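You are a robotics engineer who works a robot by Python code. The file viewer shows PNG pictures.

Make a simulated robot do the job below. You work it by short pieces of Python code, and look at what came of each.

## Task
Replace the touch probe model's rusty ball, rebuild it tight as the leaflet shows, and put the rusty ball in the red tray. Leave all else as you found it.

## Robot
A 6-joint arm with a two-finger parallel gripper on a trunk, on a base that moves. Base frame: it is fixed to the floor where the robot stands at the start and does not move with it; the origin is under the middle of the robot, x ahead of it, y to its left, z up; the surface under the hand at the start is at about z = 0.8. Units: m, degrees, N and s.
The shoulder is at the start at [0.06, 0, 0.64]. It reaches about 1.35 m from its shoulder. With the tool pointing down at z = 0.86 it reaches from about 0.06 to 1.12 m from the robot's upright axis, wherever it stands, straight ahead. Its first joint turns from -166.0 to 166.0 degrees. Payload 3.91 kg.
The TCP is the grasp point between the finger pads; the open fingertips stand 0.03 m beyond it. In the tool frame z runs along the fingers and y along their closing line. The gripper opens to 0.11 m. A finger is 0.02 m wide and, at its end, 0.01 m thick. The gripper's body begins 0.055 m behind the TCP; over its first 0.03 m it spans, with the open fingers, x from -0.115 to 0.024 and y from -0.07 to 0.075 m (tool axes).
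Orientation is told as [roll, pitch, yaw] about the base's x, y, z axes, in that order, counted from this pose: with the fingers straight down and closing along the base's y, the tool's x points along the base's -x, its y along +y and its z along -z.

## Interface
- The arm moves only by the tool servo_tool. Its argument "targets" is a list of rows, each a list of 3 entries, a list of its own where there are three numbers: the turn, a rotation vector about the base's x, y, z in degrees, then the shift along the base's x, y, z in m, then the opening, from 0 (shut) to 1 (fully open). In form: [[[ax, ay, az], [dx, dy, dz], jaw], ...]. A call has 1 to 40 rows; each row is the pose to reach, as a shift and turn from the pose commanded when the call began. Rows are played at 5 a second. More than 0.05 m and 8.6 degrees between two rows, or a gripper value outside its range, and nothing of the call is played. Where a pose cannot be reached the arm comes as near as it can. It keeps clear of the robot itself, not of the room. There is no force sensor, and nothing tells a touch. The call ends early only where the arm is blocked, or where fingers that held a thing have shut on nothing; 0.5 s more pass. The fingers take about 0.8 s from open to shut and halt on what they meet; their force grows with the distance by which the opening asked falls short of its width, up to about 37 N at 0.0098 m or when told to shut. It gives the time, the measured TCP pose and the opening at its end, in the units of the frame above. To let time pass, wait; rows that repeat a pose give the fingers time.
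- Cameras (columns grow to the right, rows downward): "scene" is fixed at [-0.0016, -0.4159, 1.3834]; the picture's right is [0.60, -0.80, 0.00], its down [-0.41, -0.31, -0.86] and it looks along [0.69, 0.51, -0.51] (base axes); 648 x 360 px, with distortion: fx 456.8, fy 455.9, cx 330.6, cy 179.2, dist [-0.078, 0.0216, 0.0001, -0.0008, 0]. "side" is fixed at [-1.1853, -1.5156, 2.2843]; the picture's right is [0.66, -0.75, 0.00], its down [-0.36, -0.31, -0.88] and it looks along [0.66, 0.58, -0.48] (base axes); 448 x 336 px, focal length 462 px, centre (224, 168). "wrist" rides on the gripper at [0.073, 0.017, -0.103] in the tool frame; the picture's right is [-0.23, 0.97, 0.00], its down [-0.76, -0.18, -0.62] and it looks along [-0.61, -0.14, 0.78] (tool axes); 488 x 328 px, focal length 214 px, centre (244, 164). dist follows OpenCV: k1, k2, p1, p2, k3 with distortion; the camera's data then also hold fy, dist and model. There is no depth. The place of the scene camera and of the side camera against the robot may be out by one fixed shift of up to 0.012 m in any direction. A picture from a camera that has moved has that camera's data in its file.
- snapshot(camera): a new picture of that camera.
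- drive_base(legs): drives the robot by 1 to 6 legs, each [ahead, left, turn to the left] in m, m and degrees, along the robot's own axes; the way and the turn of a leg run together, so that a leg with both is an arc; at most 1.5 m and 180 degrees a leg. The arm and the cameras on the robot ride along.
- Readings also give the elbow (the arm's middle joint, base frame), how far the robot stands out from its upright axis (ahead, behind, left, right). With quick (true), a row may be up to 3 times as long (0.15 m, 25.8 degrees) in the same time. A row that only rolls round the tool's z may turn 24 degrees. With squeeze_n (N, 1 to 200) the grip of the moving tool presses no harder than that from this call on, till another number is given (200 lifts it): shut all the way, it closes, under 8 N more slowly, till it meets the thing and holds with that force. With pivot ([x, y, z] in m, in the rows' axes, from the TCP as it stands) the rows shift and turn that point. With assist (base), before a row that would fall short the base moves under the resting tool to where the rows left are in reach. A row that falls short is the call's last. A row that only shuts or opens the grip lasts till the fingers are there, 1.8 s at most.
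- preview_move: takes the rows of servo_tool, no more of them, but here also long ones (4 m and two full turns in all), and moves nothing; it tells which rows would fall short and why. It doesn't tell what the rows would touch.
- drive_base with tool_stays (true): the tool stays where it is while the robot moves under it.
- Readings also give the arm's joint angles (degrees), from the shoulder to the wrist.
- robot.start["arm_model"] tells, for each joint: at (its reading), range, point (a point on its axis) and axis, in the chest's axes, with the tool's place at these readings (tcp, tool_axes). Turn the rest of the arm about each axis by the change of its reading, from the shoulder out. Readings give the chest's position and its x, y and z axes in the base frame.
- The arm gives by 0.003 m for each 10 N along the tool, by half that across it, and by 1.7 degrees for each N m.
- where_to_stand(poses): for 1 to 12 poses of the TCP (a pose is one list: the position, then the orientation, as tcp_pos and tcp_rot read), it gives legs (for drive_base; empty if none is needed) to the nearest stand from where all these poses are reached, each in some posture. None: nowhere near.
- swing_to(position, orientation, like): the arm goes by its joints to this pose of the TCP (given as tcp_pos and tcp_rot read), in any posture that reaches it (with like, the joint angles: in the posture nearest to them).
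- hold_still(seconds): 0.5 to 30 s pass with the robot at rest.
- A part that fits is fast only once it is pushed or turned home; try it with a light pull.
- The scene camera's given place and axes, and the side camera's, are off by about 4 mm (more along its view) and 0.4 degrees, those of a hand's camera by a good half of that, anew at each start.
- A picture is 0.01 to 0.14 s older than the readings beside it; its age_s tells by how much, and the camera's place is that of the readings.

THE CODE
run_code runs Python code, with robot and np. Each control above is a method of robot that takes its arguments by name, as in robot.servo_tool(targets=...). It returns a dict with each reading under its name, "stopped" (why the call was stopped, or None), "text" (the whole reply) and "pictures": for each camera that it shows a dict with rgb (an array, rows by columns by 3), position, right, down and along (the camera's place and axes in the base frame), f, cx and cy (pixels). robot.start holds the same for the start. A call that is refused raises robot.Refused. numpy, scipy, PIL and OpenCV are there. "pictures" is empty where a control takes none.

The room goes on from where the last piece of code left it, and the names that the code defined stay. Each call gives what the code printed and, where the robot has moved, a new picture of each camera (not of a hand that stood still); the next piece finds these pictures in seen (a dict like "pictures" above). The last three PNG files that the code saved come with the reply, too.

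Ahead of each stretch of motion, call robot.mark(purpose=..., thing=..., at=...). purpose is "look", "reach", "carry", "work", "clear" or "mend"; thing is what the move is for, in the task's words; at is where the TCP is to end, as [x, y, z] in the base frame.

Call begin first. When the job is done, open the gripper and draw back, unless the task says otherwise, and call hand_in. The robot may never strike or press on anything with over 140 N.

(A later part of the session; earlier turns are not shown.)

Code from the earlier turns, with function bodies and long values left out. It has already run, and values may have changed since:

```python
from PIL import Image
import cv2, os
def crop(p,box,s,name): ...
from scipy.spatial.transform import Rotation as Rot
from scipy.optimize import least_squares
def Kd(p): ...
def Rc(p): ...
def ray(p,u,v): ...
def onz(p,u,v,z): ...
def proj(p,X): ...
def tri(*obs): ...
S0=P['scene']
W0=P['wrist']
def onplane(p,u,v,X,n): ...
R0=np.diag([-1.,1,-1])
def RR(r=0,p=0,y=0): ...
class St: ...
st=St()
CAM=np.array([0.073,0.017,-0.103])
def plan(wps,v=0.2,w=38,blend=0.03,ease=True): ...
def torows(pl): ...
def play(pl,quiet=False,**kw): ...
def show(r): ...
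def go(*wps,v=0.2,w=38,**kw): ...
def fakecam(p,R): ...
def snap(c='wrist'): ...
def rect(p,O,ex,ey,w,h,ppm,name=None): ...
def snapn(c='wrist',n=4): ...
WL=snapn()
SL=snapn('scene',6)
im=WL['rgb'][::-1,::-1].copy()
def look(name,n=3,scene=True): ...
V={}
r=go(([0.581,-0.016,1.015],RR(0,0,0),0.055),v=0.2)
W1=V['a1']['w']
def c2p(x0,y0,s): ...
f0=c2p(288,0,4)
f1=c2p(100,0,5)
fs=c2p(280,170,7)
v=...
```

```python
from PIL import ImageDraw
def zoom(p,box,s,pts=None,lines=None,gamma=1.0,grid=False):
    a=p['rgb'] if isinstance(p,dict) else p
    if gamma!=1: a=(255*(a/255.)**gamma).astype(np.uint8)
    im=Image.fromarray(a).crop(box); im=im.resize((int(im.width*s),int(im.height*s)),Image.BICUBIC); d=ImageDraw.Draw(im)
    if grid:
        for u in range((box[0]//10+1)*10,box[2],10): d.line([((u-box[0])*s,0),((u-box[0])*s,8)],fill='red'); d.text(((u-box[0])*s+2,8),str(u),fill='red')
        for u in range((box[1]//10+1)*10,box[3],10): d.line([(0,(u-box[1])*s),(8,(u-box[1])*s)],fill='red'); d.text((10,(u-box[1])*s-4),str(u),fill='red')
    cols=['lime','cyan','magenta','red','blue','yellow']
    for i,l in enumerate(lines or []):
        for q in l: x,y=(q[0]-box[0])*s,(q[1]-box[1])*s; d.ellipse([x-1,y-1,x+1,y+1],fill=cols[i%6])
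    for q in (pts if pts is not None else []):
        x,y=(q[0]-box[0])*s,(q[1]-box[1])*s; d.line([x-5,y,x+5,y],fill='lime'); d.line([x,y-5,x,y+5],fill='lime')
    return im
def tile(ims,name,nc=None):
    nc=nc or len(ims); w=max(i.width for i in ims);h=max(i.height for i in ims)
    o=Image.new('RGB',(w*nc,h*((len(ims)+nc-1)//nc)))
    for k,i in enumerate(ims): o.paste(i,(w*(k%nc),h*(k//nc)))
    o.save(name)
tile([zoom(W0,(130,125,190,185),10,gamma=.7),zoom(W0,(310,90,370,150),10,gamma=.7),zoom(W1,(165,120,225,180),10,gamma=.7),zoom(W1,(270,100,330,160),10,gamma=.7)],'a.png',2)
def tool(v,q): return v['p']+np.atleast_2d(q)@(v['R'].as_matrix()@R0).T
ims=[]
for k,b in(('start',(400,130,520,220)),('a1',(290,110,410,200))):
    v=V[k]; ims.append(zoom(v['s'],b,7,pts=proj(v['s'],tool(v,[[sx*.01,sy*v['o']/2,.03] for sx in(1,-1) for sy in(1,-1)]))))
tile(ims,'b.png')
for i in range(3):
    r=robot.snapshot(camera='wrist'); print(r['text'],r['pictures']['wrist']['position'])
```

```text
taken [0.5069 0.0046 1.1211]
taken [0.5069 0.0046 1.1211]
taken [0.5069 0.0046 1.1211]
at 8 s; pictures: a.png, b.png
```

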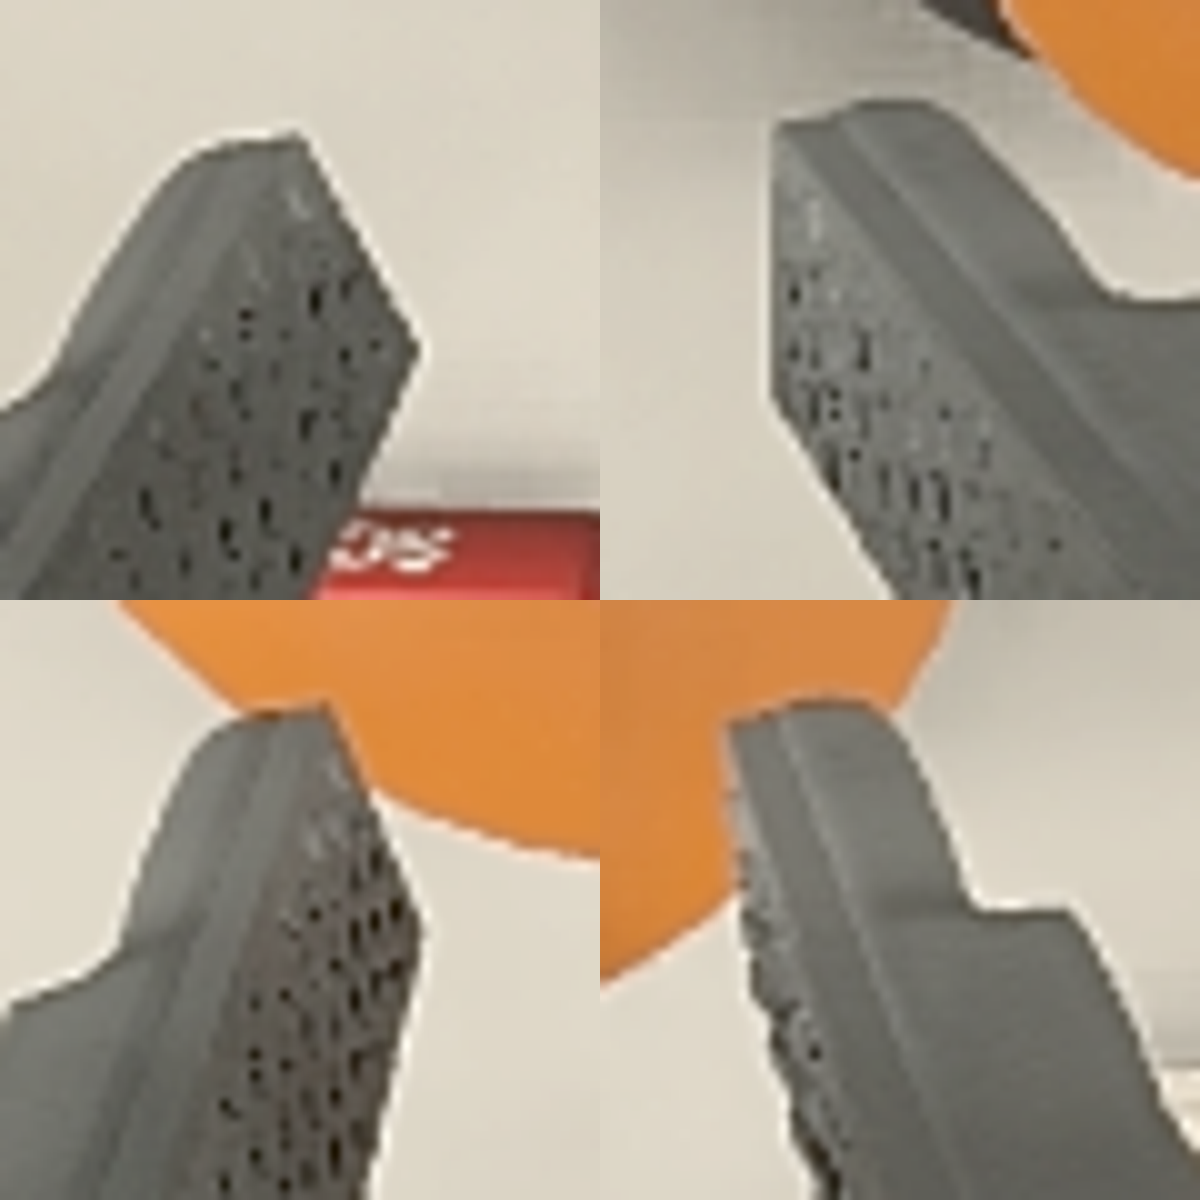

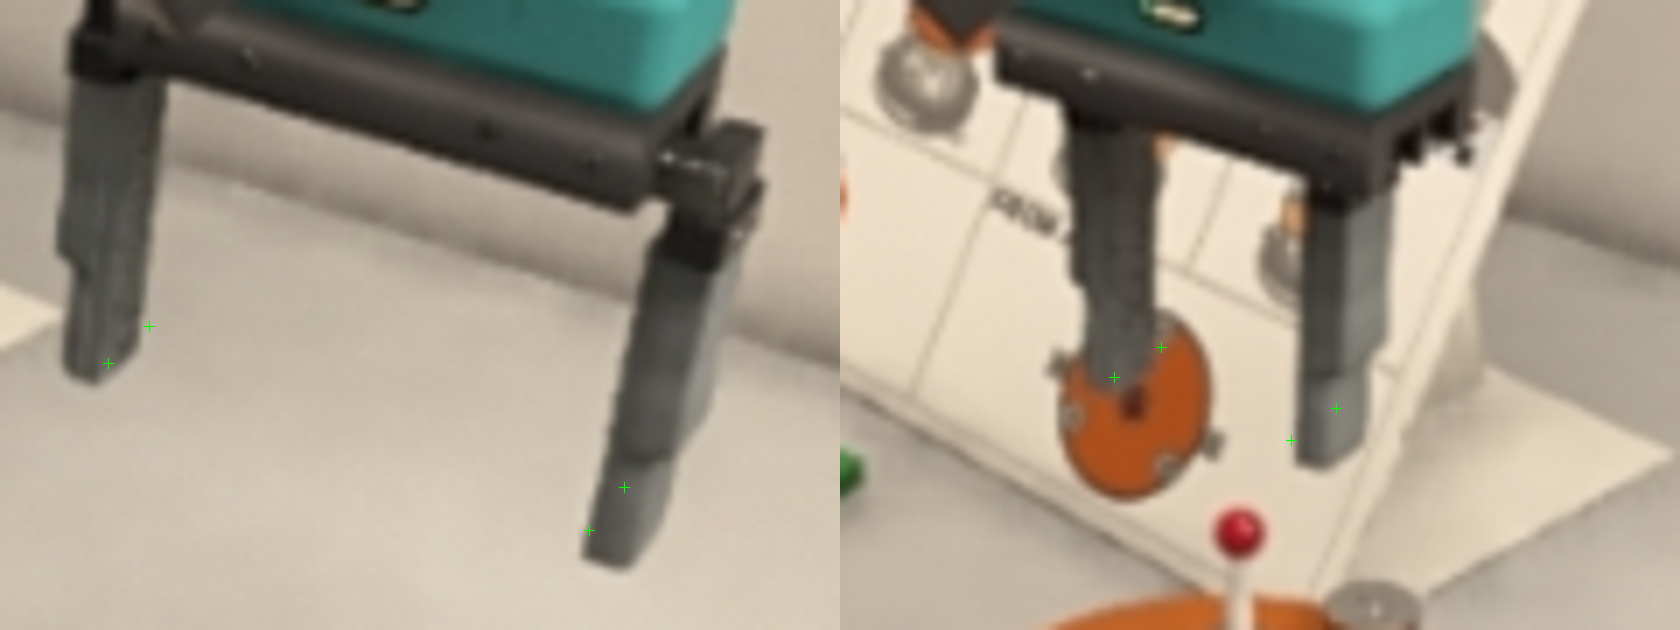

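```python
CT=dict(position=np.array([.073,.017,-.103]),right=np.array([-0.2291,0.9734,-0.0005]),down=np.array([-0.7615,-0.1796,-0.6228]),along=np.array([-0.6063,-0.1423,0.7824]),f=213.9,cx=244,cy=164)
ob=[(.1098,1,-1,159.9,138.1),(.1098,-1,-1,172.1,159.9),(.1098,1,1,327.4,102.2),(.1098,-1,1,327.2,129.8),(.0546,1,-1,197.8,130.3),(.0546,-1,-1,207.5,153.0),(.0546,1,1,282.4,112.1)]
def res(x): return np.concatenate([proj(CT,[x[0]+sx*x[3],x[1]+sy*(o/2+x[4]),x[2]])[0]-[u,v] for o,sx,sy,u,v in ob])
s=least_squares(res,[0,0,.03,.01,0]); print(s.x,s.fun)
def circ(c,r,z=None,n=72):
    a=np.linspace(0,2*np.pi,n,endpoint=False); return np.c_[c[0]+r*np.cos(a),c[1]+r*np.sin(a),np.full(n,c[2] if z is None else z)]
C=np.array([.5749,-.0232])
cs=[(C,.012,.9262),(C,.012,.910),(C,.015,.908),(C,.015,.897),(C,.076,.897),([.5412,-.0826],.0125,.9073),([.5412,-.0826],.0125,.897),(C,.085,.835),(C,.085,.803)]
zoom(W0,(288,0,488,130),7,lines=[proj(W0,circ(*c)) for c in cs]).save('a.png')
SH=np.array([-0.001,-0.004,0.011])
def sc(p): q=dict(p); q['position']=p['position']+SH; return q
zoom(SL,(290,170,400,290),9,lines=[proj(sc(SL),circ(*c)) for c in cs]).save('b.png')
```

```text
[ 0.0009 -0.001   0.023   0.0097  0.001 ] [ 0.0219  0.1446  0.0475  0.1716 -0.0014  0.1322 -0.0135 -0.2494  0.0108 -0.18   -0.0335  0.1187 -0.0273 -0.1128]
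at 8 s; pictures: a.png, b.png
```

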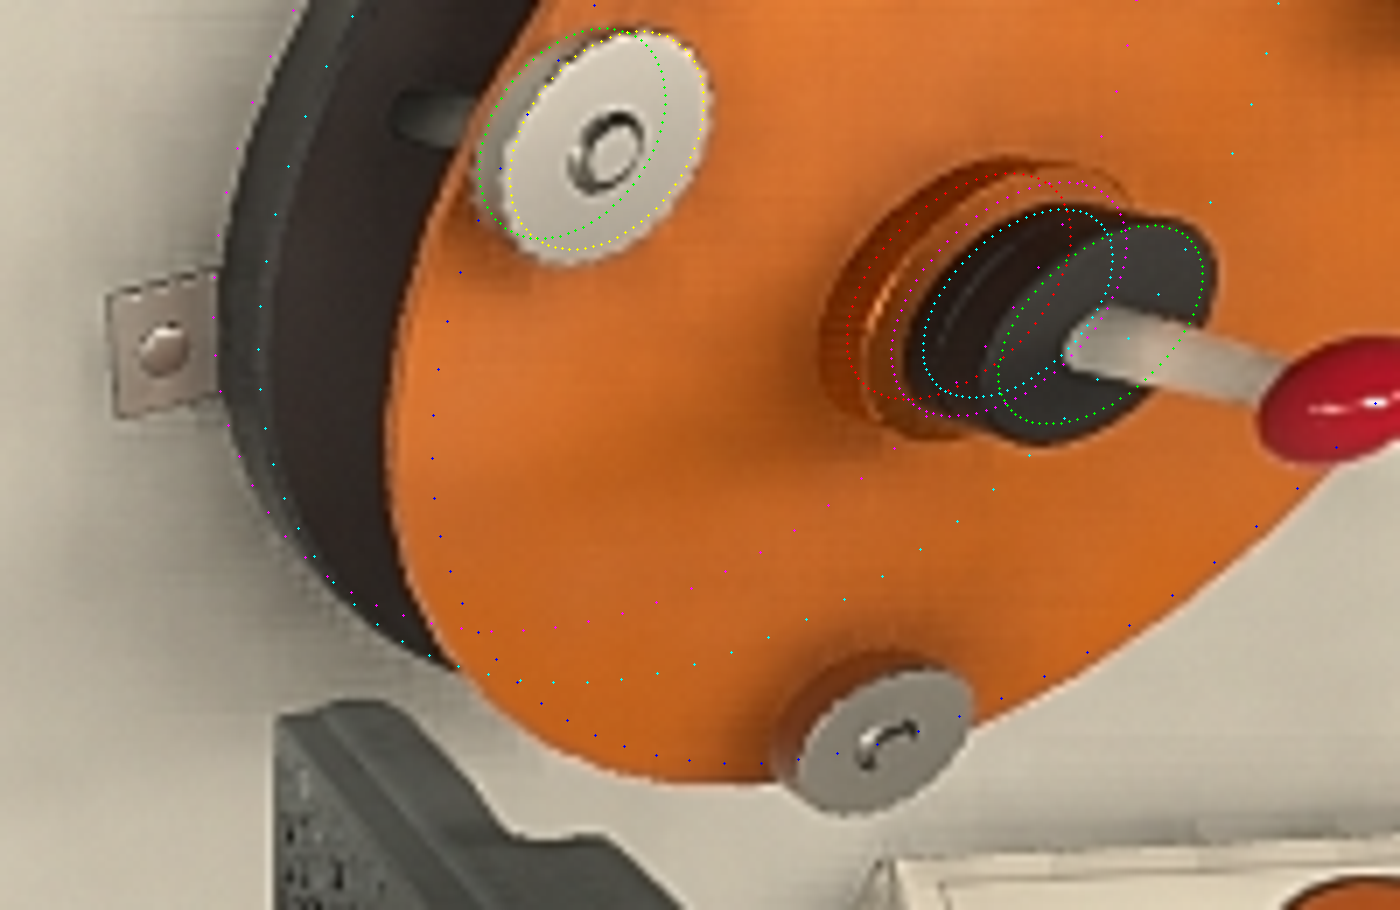

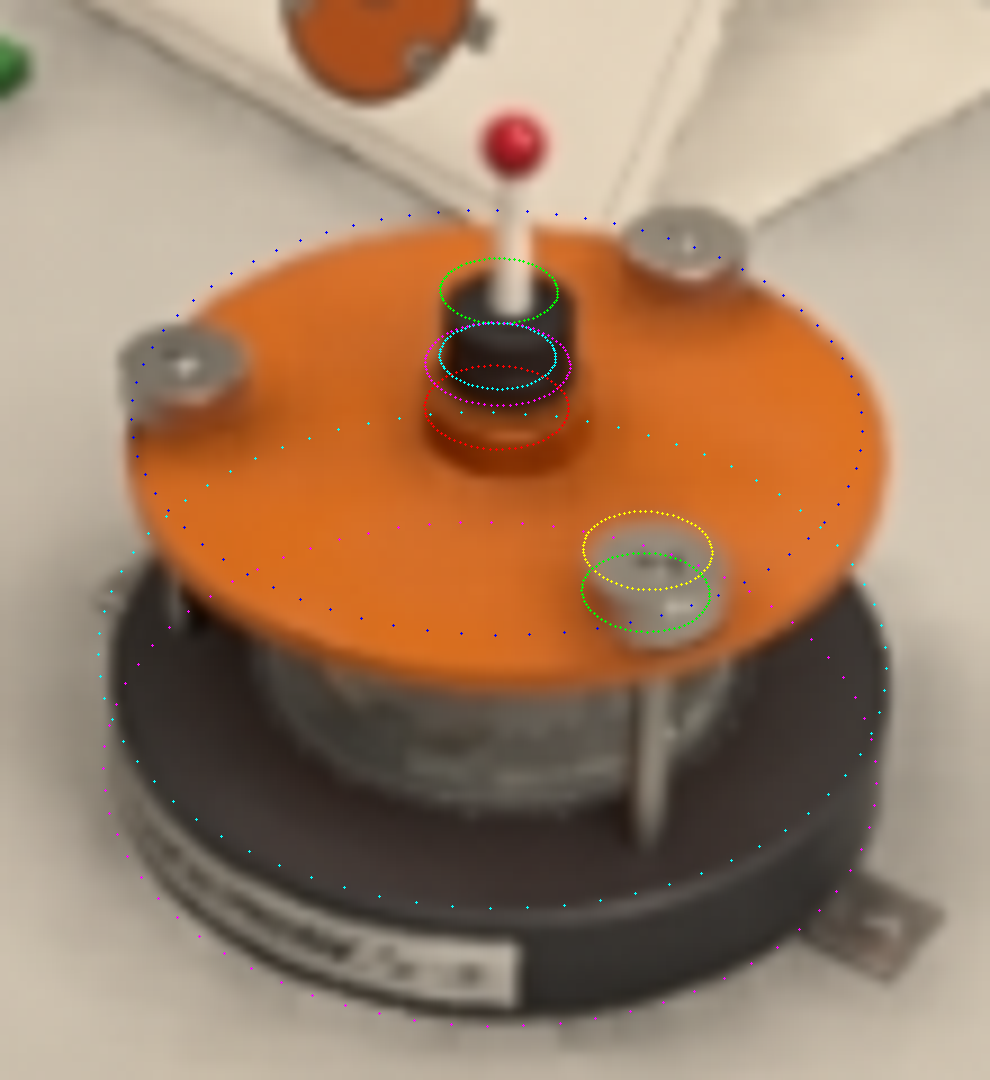

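```python
DC=np.array([-0.0009,0.001,0])
RCT=Rc(CT)
def wc(v):
    w=dict(v['w']); M=Rc(w).T@RCT; w['position']=w['position']+M@DC; return w
def camtcp(v):
    w=v['w']; M=Rc(w).T@RCT; return w['position']-M@CAM
st.e=np.array([-0.0011,0.0024,0.003])
def T(x,y,z): return np.array([x,y,z])-st.e
r=go((T(.5758,-.0222,.99),None,0.05),(T(.5758,-.0222,.9355),None,0.046),v=0.08)
v=look('a2'); print(camtcp(v))
crop(v['w'],(60,0,460,220),3.5,'a.png'); crop(v['s'],(290,150,400,260),8,'b.png')
```

```text
t 9.8 pos [0.5742, -0.0246, 0.9338] err mm [-2.7  0.   1.3] rot [-0.2, 0.2, -0.1] rerr [-0.2  0.2 -0.1] open 0.0472 q [2.7, -7.2, 0.0, 111.8, -0.2, 75.5, -2.6]
[ 0.5745 -0.0252  0.933 ]
at 10 s; pictures: scene, wrist, side, a.png, b.png
```

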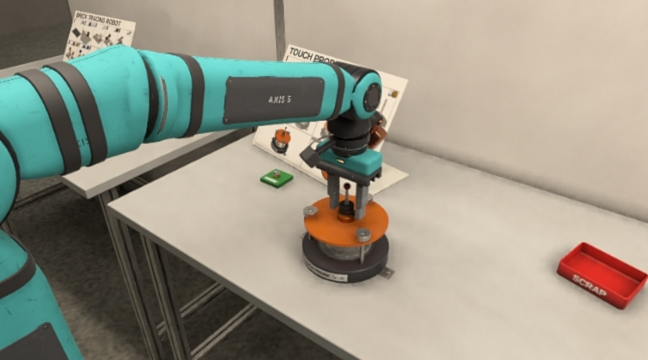

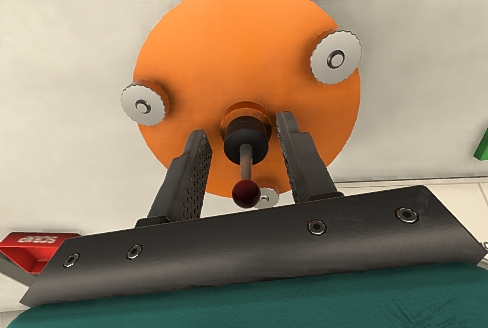

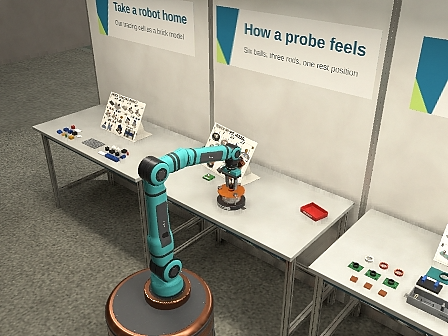

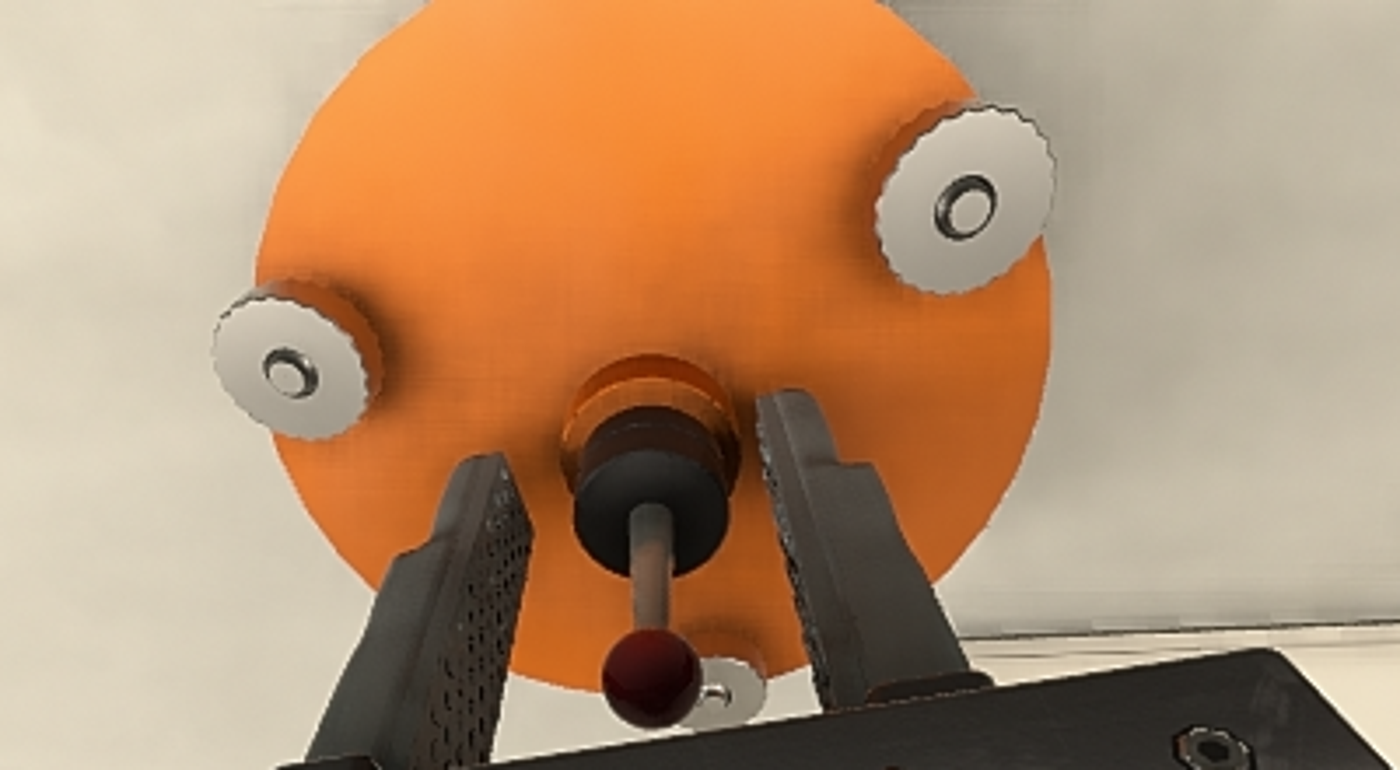

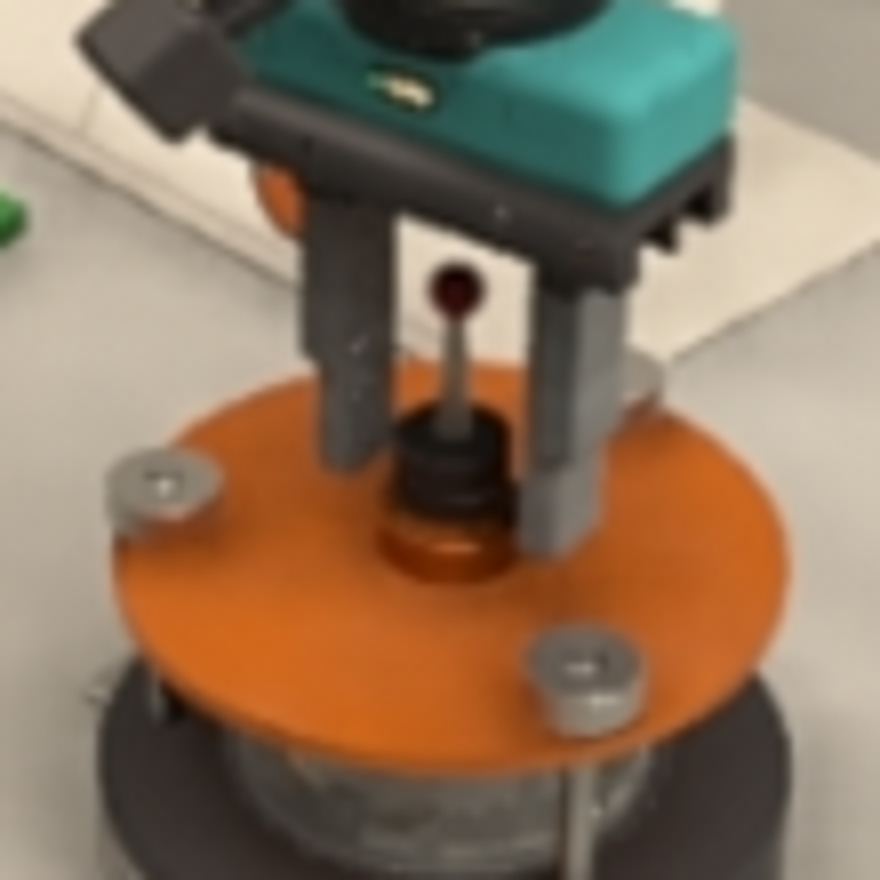

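```python
from scipy.ndimage import map_coordinates, gaussian_filter
def pj(p,X):
    X=np.atleast_2d(X)
    if 'dist' in p: return proj(p,X)
    c=(X-p['position'])@Rc(p).T; return c[:,:2]/c[:,2:]*p['f']+[p['cx'],p['cy']]
def arc(c,r,z,a0=0,a1=360,n=48):
    a=np.radians(np.linspace(a0,a1,n,endpoint=(a1-a0)<360)); return np.c_[c[0]+r*np.cos(a),c[1]+r*np.sin(a),np.full(n,z)]
def fmask(o,grow=3):
    m=np.zeros((328,488),np.uint8)
    for sy in(1,-1):
        for (za,zb,t,hw) in((.0245,0.0,.011,.0105),(.002,-.06,.017,.013)):
            q=pj(CT,np.array([[.0009+sx*hw,-.001+sy*(o/2+.001+tt),z] for sx in(1,-1) for tt in(0,t) for z in(za,zb)]))
            cv2.fillConvexPoly(m,cv2.convexHull(q.round().astype(np.int32)),1)
    cv2.fillConvexPoly(m,np.array([[0,328],[18,300],[55,238],[425,183],[488,250],[488,328]]),1)
    return cv2.dilate(m,np.ones((grow,grow),np.uint8))
def edges(p,uv,rng=3,mask=None,thr=4):
    if '_g' not in p: p['_g']=gaussian_filter(255*(p['rgb']/255.)**0.8,(0.5,0.5,0))
    t=np.gradient(uv,axis=0); t/=np.linalg.norm(t,axis=1)[:,None]+1e-9; n=np.c_[t[:,1],-t[:,0]]
    s=np.arange(-rng-.5,rng+.51,.25); Q=uv[:,None]+n[:,None]*s[None,:,None]
    I=np.stack([map_coordinates(p['_g'][...,c],[Q[...,1]-.5,Q[...,0]-.5],order=1,mode='nearest') for c in range(3)],-1)
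    g=np.linalg.norm(I[:,4:]-I[:,:-4],axis=-1); ss=s[2:-2]; k=g.argmax(1); ok=(k>0)&(k<len(ss)-1); k=np.clip(k,1,len(ss)-2); i=np.arange(len(k))
    d=ss[k]+.25*.5*(g[i,k-1]-g[i,k+1])/np.minimum(g[i,k-1]-2*g[i,k]+g[i,k+1],-1e-6)*ok
    E=uv+n*d[:,None]; H,Wd=p['rgb'].shape[:2]
    ok&=(g[i,k]>thr)&(uv[:,0]>2)&(uv[:,0]<Wd-2)&(uv[:,1]>2)&(uv[:,1]<H-2)
    if mask is not None: ok&=mask[np.clip(uv[:,1].astype(int),0,H-1),np.clip(uv[:,0].astype(int),0,Wd-1)]==0
    return E,n,ok
def moved(p,dt=(0,0,0),dr=(0,0,0)):
    q=dict(p); q['position']=np.array(p['position'])+dt; M=Rot.from_rotvec(dr).as_matrix()
    for k in('right','down','along'): q[k]=M@p[k]
    return q
def fit(model,x0,prior=None,rngs=(4,2.5,1.5,1.5),verbose=True):
    """model(x)-> list of (pic, uv, mask)"""
    x=np.array(x0,float)
    for rng in rngs:
        ms=model(x); Es=[edges(p,uv,rng,m) for p,uv,m in ms]
        def f(x):
            r=[(((uv-E)*n).sum(1))[ok] for (p,uv,m),(E,n,ok) in zip(model(x),Es)]
            r=np.concatenate(r); r=np.sign(r)*np.sqrt(np.log1p((r/.4)**2))
            return np.r_[r,prior(x)] if prior else r
        s=least_squares(f,x,x_scale=1e-3,diff_step=None,max_nfev=25); x=s.x
    sd=np.sqrt(np.diag(np.linalg.pinv(s.jac.T@s.jac)))
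    if verbose: print('n',[int(e[2].sum()) for e in Es],'med',[round(float(np.median(np.abs(((uv-E)*n).sum(1))[ok])),2) if ok.any() else None for (p,uv,m),(E,n,ok) in zip(model(x),Es)])
    return x,sd
for k in V: V[k]['c']=wc(V[k]); V[k]['m']=fmask(V[k]['o'])
f2=c2p(60,0,3.5); W2=V['a2']['c']
print(onz(W2,*f2(290,373),.9073),onz(W2,*f2(965,207),.9073),onz(W2,*f2(651,678),.9653))
keys=['start','a1','a2']
def stud(C,R,a,i): return np.array(C[:2])+R*np.array([np.cos(a+i*2*np.pi/3),np.sin(a+i*2*np.pi/3)])
def model(x):
    out=[]
    for j,k in enumerate(keys):
        v=V[k]; c=moved(v['c'],x[13+3*j:16+3*j],x[10:13])
        for i in range(3):
            if k=='a2' and i==0: continue
            out.append((v['c'],pj(c,arc(stud(x,x[2],x[3],i),x[4],x[5])),v['m']))
        out.append((v['c'],pj(c,arc(x,x[6],x[7],n=150)),v['m']))
        out.append((v['c'],pj(c,arc(x,x[8],x[9])),v['m']))
    return out
x0=np.r_[.5758,-.0222,.0685,0.005,.014,.907,.081,.896,.014,.9262,np.zeros(12)]
x,sd=fit(model,x0,lambda x:np.r_[x[10:13]/.004,x[13:]/.0007]); print(x,sd,sep='\n')
for k in keys: print(k,V[k]['cp'],V[k]['p'],camtcp(V[k]),camtcp(V[k])+x[13+3*keys.index(k):][:3])
ms=model(x)
zoom(W2,(100,0,400,220),5,lines=[uv for p,uv,m in ms if p is V['a2']['c']]).save('a.png')
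```

```text
[ 0.5422 -0.0827  0.9073] [0.5414 0.0356 0.9073] [ 0.575  -0.0231  0.9653]
n [46, 0, 48, 62, 43, 47, 48, 48, 89, 39, 47, 48, 76, 45] med [0.23, None, 0.23, 0.47, 0.2, 0.28, 0.23, 0.26, 0.13, 0.23, 0.43, 0.34, 0.21, 0.22]
[ 0.5757 -0.0227  0.0684  0.006   0.0134  0.9066  0.0806  0.893   0.0139  0.9253  0.0001  0.0035  0.001  -0.0001 -0.0003 -0.001   0.0004 -0.0003
  0.0008 -0.0003  0.0006  0.0002]
[0.0006 0.0005 0.0003 0.003  0.0001 0.0009 0.0003 0.0009 0.0001 0.0008 0.0009 0.0013 0.0029 0.0006 0.0006 0.0005 0.0005 0.0005 0.0004 0.0004 0.0005
 0.0005]
start [ 0.5656 -0.2177  1.051 ] [ 0.5656 -0.2177  1.051 ] [ 0.5657 -0.2178  1.0521] [ 0.5655 -0.2181  1.0511]
a1 [ 0.581 -0.016  1.015] [ 0.5798 -0.0138  1.0182] [ 0.5797 -0.0129  1.018 ] [ 0.5801 -0.0132  1.0188]
a2 [ 0.5769 -0.0246  0.9325] [ 0.5742 -0.0246  0.9338] [ 0.5745 -0.0252  0.933 ] [ 0.5742 -0.0246  0.9332]
at 10 s; pictures: a.png
```

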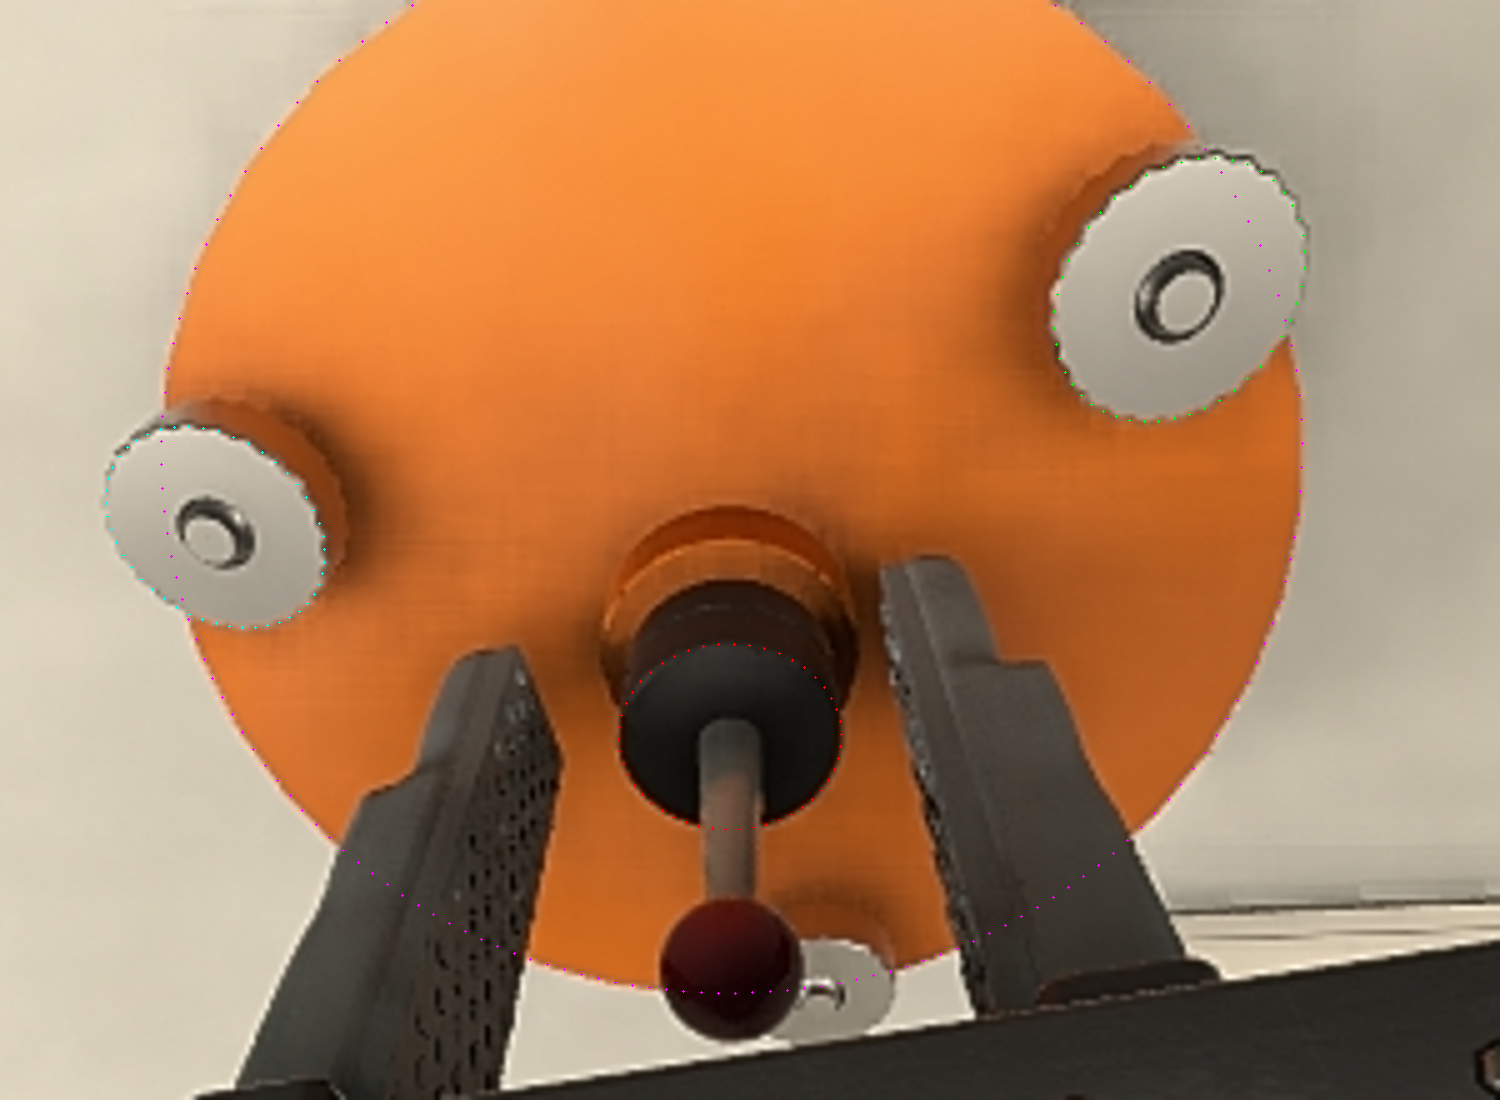

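```python
def sync(): st.e=np.array(st.last['tcp_pos'])-st.p
def grip(o,f=None,**kw):
    if f: kw['squeeze_n']=f
    return play([(st.p,st.R,o/0.11)],**kw)
sync()
robot.mark(purpose='reach',thing='stylus',at=[0.576,-0.0227,0.9355])
r=go((T(.576,-.0227,.9355),None,0.036),v=0.03)
```

```text
t 11.0 pos [0.5774, -0.0216, 0.9366] err mm [-1.3  1.1  2.4] rot [0.2, -0.1, -0.1] rerr [ 0.2 -0.1 -0.1] open 0.0358 q [2.5, -7.0, 0.0, 111.4, 0.1, 75.4, -2.5]
at 11 s; pictures: scene, wrist, side
```

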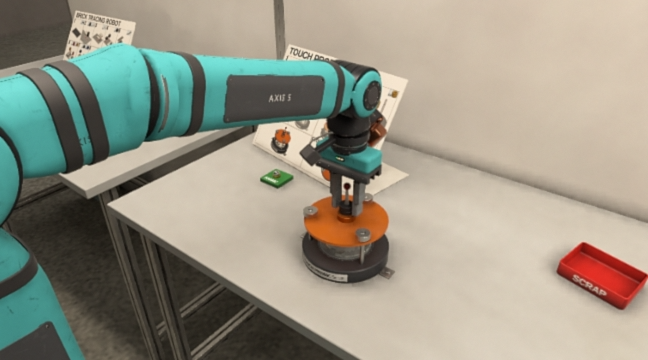

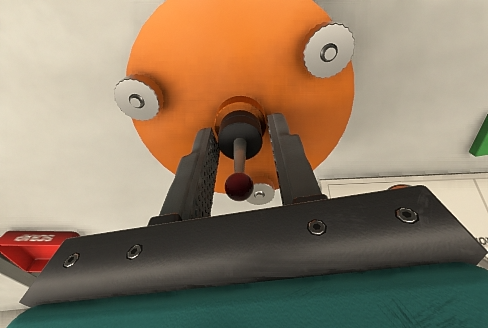

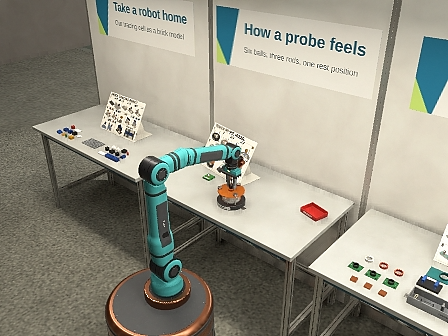

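```python
def wc(v):
    w=dict(v['w']); w.pop('_g',None); M=Rc(w).T@RCT; w['position']=v['p']+M@(CAM+DC); return w
_look=look
def look(name,n=3,scene=True):
    v=_look(name,n,scene); v['c']=wc(v); v['m']=fmask(v['o']); return v
for k in V: V[k]['c']=wc(V[k])
v=look('a3')
keys=['start','a1','a2','a3']
x0=np.r_[x[:13],np.zeros(12)]
x,sd=fit(model,x0,lambda x:np.r_[x[10:13]/.004,x[13:]/.0007]); print(x,sd,sep='\n')
for k in keys: print(k,V[k]['cp'],V[k]['p'],camtcp(V[k]),V[k]['p']+x[13+3*keys.index(k):][:3],Rot.from_matrix(Rc(V[k]['w']).T@RCT@R0).as_rotvec(degrees=True))
```

```text
n [46, 0, 48, 46, 43, 47, 48, 48, 90, 39, 47, 48, 77, 44, 43, 48, 48, 70, 38] med [0.25, None, 0.2, 0.33, 0.2, 0.26, 0.23, 0.25, 0.14, 0.27, 0.37, 0.31, 0.2, 0.18, 0.35, 0.45, 0.35, 0.19, 0.16]
[ 0.5752 -0.0226  0.068   0.0066  0.0134  0.9081  0.0799  0.895   0.0138  0.9265  0.0011  0.003   0.0013 -0.0002  0.0003  0.      0.0001  0.0002
  0.0007 -0.0001 -0.0002  0.      0.0002 -0.0003 -0.0007]
[0.0005 0.0004 0.0002 0.0029 0.0001 0.0007 0.0003 0.0008 0.0001 0.0007 0.0007 0.001  0.0029 0.0006 0.0006 0.0005 0.0004 0.0004 0.0004 0.0004 0.0004
 0.0004 0.0004 0.0004 0.0004]
start [ 0.5656 -0.2177  1.051 ] [ 0.5656 -0.2177  1.051 ] [ 0.5657 -0.2178  1.0521] [ 0.5654 -0.2174  1.051 ] [ 0.0225 -0.021   0.1135]
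a1 [ 0.581 -0.016  1.015] [ 0.5798 -0.0138  1.0182] [ 0.5797 -0.0129  1.018 ] [ 0.5799 -0.0136  1.0189] [-0.2061  0.1099 -0.111 ]
a2 [ 0.5769 -0.0246  0.9325] [ 0.5742 -0.0246  0.9338] [ 0.5745 -0.0252  0.933 ] [ 0.5741 -0.0248  0.9338] [-0.2555  0.2502  0.0231]
a3 [ 0.5787 -0.0227  0.9342] [ 0.5774 -0.0216  0.9366] [ 0.5784 -0.0215  0.9362] [ 0.5776 -0.0219  0.9359] [ 0.0341 -0.1635 -0.0217]
at 11 s; pictures: none, as the robot has not moved
```

```python
p=st.p+[-.0017,-.0007,0]
r=play([(p,st.R,st.j),(p,st.R,0)],squeeze_n=30)
v=look('sty_g')
crop(v['w'],(180,80,310,210),6,'a.png')
```

```text
t 11.6 pos [0.5753, -0.0221, 0.9357] err mm [-1.7  1.3  1.5] rot [0.2, -0.1, -0.1] rerr [ 0.2 -0.1 -0.1] open 0.0273 q [2.6, -7.2, 0.0, 111.5, 0.1, 75.4, -2.5]
at 12 s; pictures: scene, wrist, side, a.png
```

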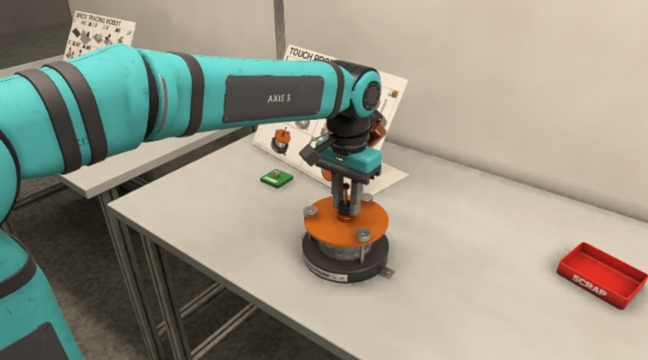

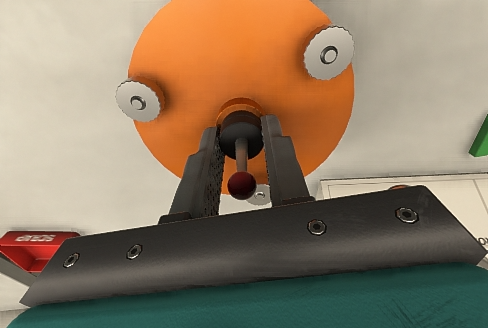

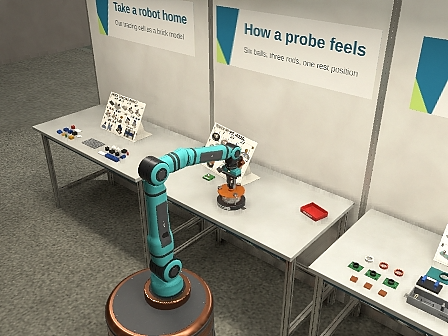

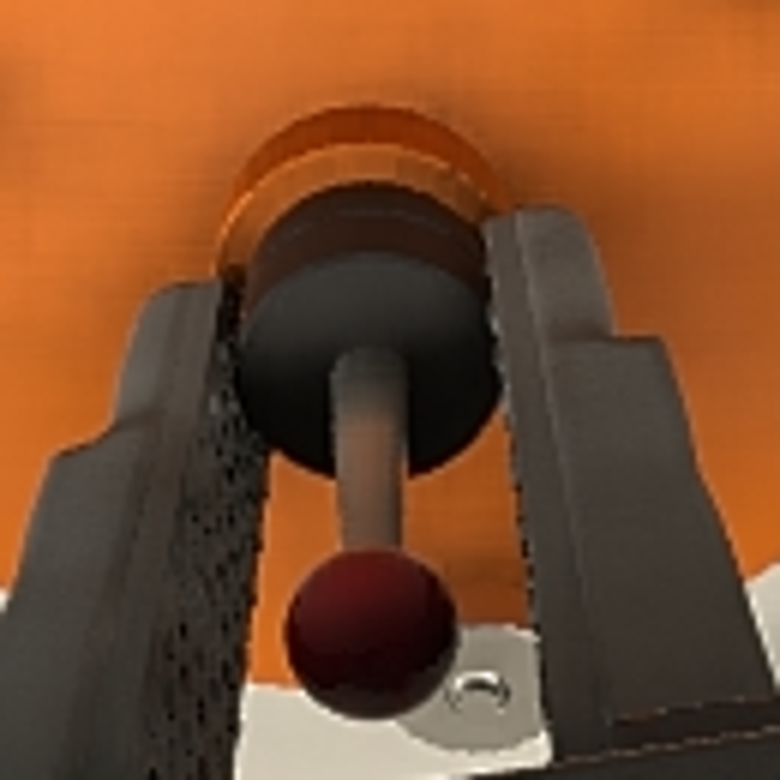

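```python
robot.mark(purpose='work',thing='stylus',at=[0.5753,-0.0221,0.952])
r=go((st.p+[0,0,.016],None,None),v=0.018)
v=look('sty_p')
tile([zoom(V['sty_g']['s'],(320,170,380,235),10,gamma=.7),zoom(v['s'],(320,170,380,235),10,gamma=.7),zoom(v['w'],(180,80,310,210),5,gamma=.7)],'a.png')
```

```text
t 13.1 pos [0.5751, -0.0224, 0.9524] err mm [-1.9  1.   2.2] rot [0.2, -0.1, -0.1] rerr [ 0.2 -0.1 -0.1] open 0.0272 q [2.6, -7.5, 0.0, 110.1, 0.1, 77.2, -2.5]
at 13 s; pictures: scene, wrist, side, a.png
```

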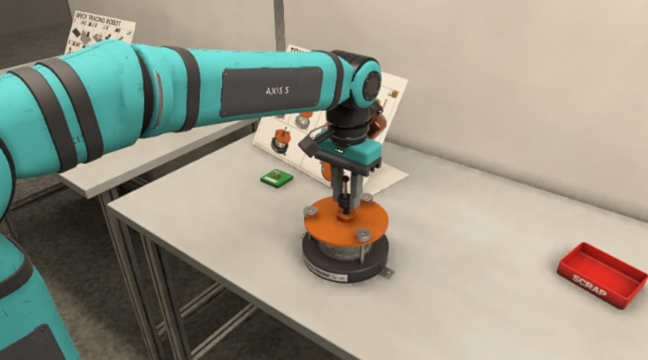

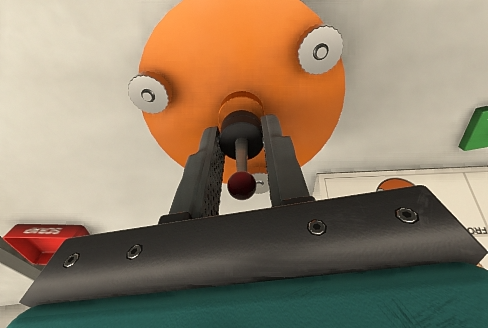

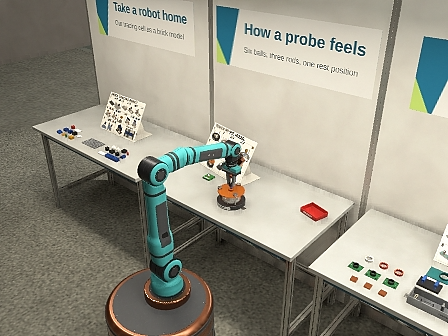

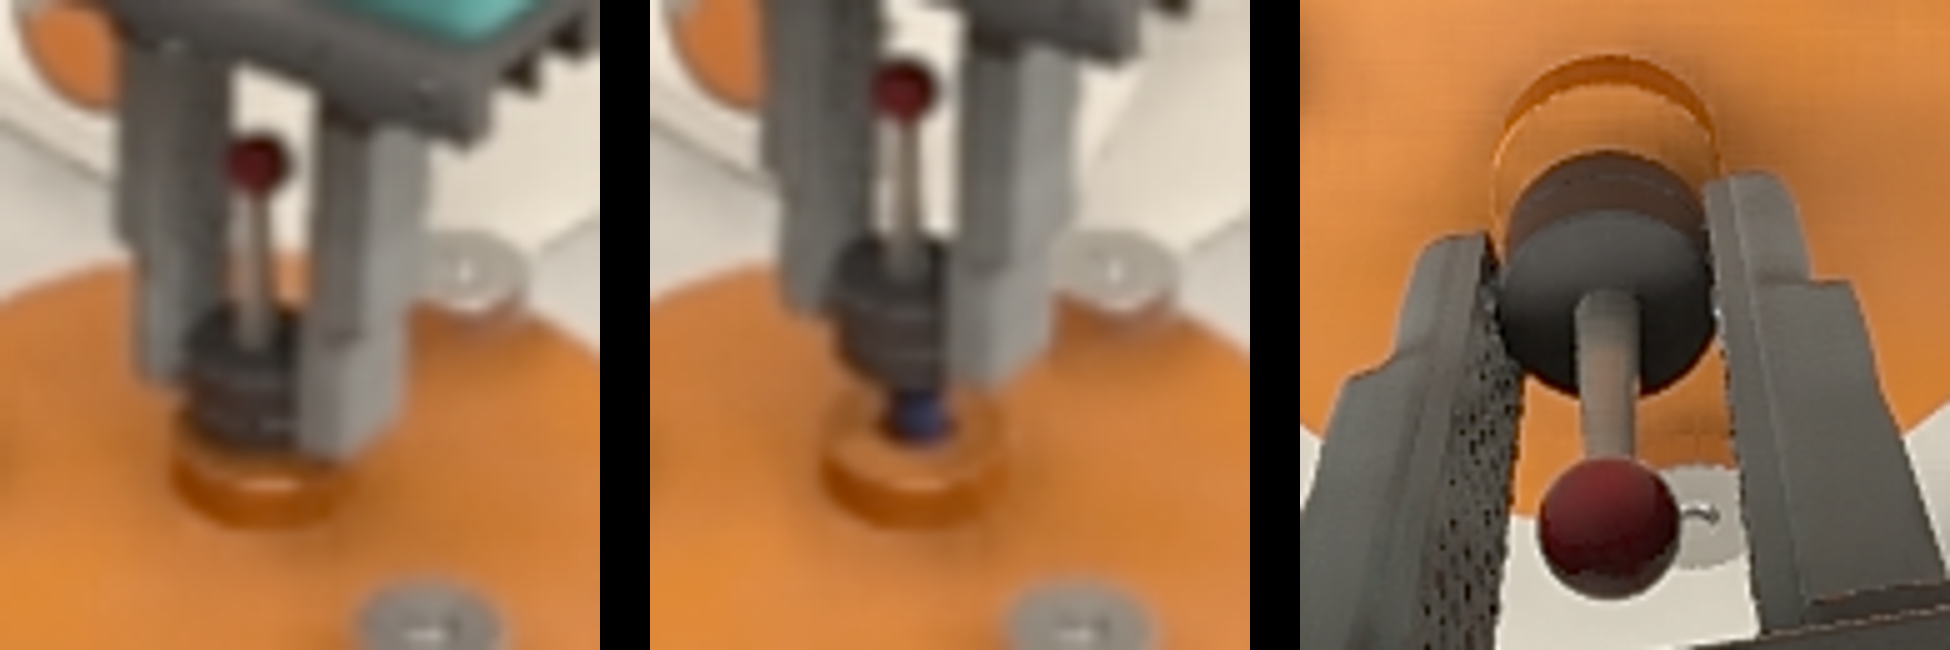

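```python
robot.mark(purpose='work',thing='stylus',at=[0.5753,-0.0221,0.975])
r=go((st.p+[0,0,.023],None,None),v=0.03)
v=look('sty_p2')
tile([zoom(V['sty_p']['s'],(320,160,380,235),10,gamma=.7),zoom(v['s'],(320,160,380,235),10,gamma=.7),zoom(v['w'],(180,60,310,210),5,gamma=.7)],'a.png')
tile([zoom(V['start']['w'],(145,165,205,225),10),zoom(V['a1']['w'],(20,185,120,245),7),zoom(V['start']['w'],(395,100,455,160),10),zoom(V['a1']['w'],(410,70,488,135),8)],'b.png',2)
```

```text
t 14.6 pos [0.575, -0.0225, 0.9764] err mm [-2.   0.9  3.2] rot [0.2, 0.0, -0.1] rerr [ 0.2 -0.  -0.1] open 0.0272 q [2.5, -7.7, 0.0, 107.8, 0.1, 79.7, -2.4]
at 15 s; pictures: scene, wrist, side, a.png, b.png
```

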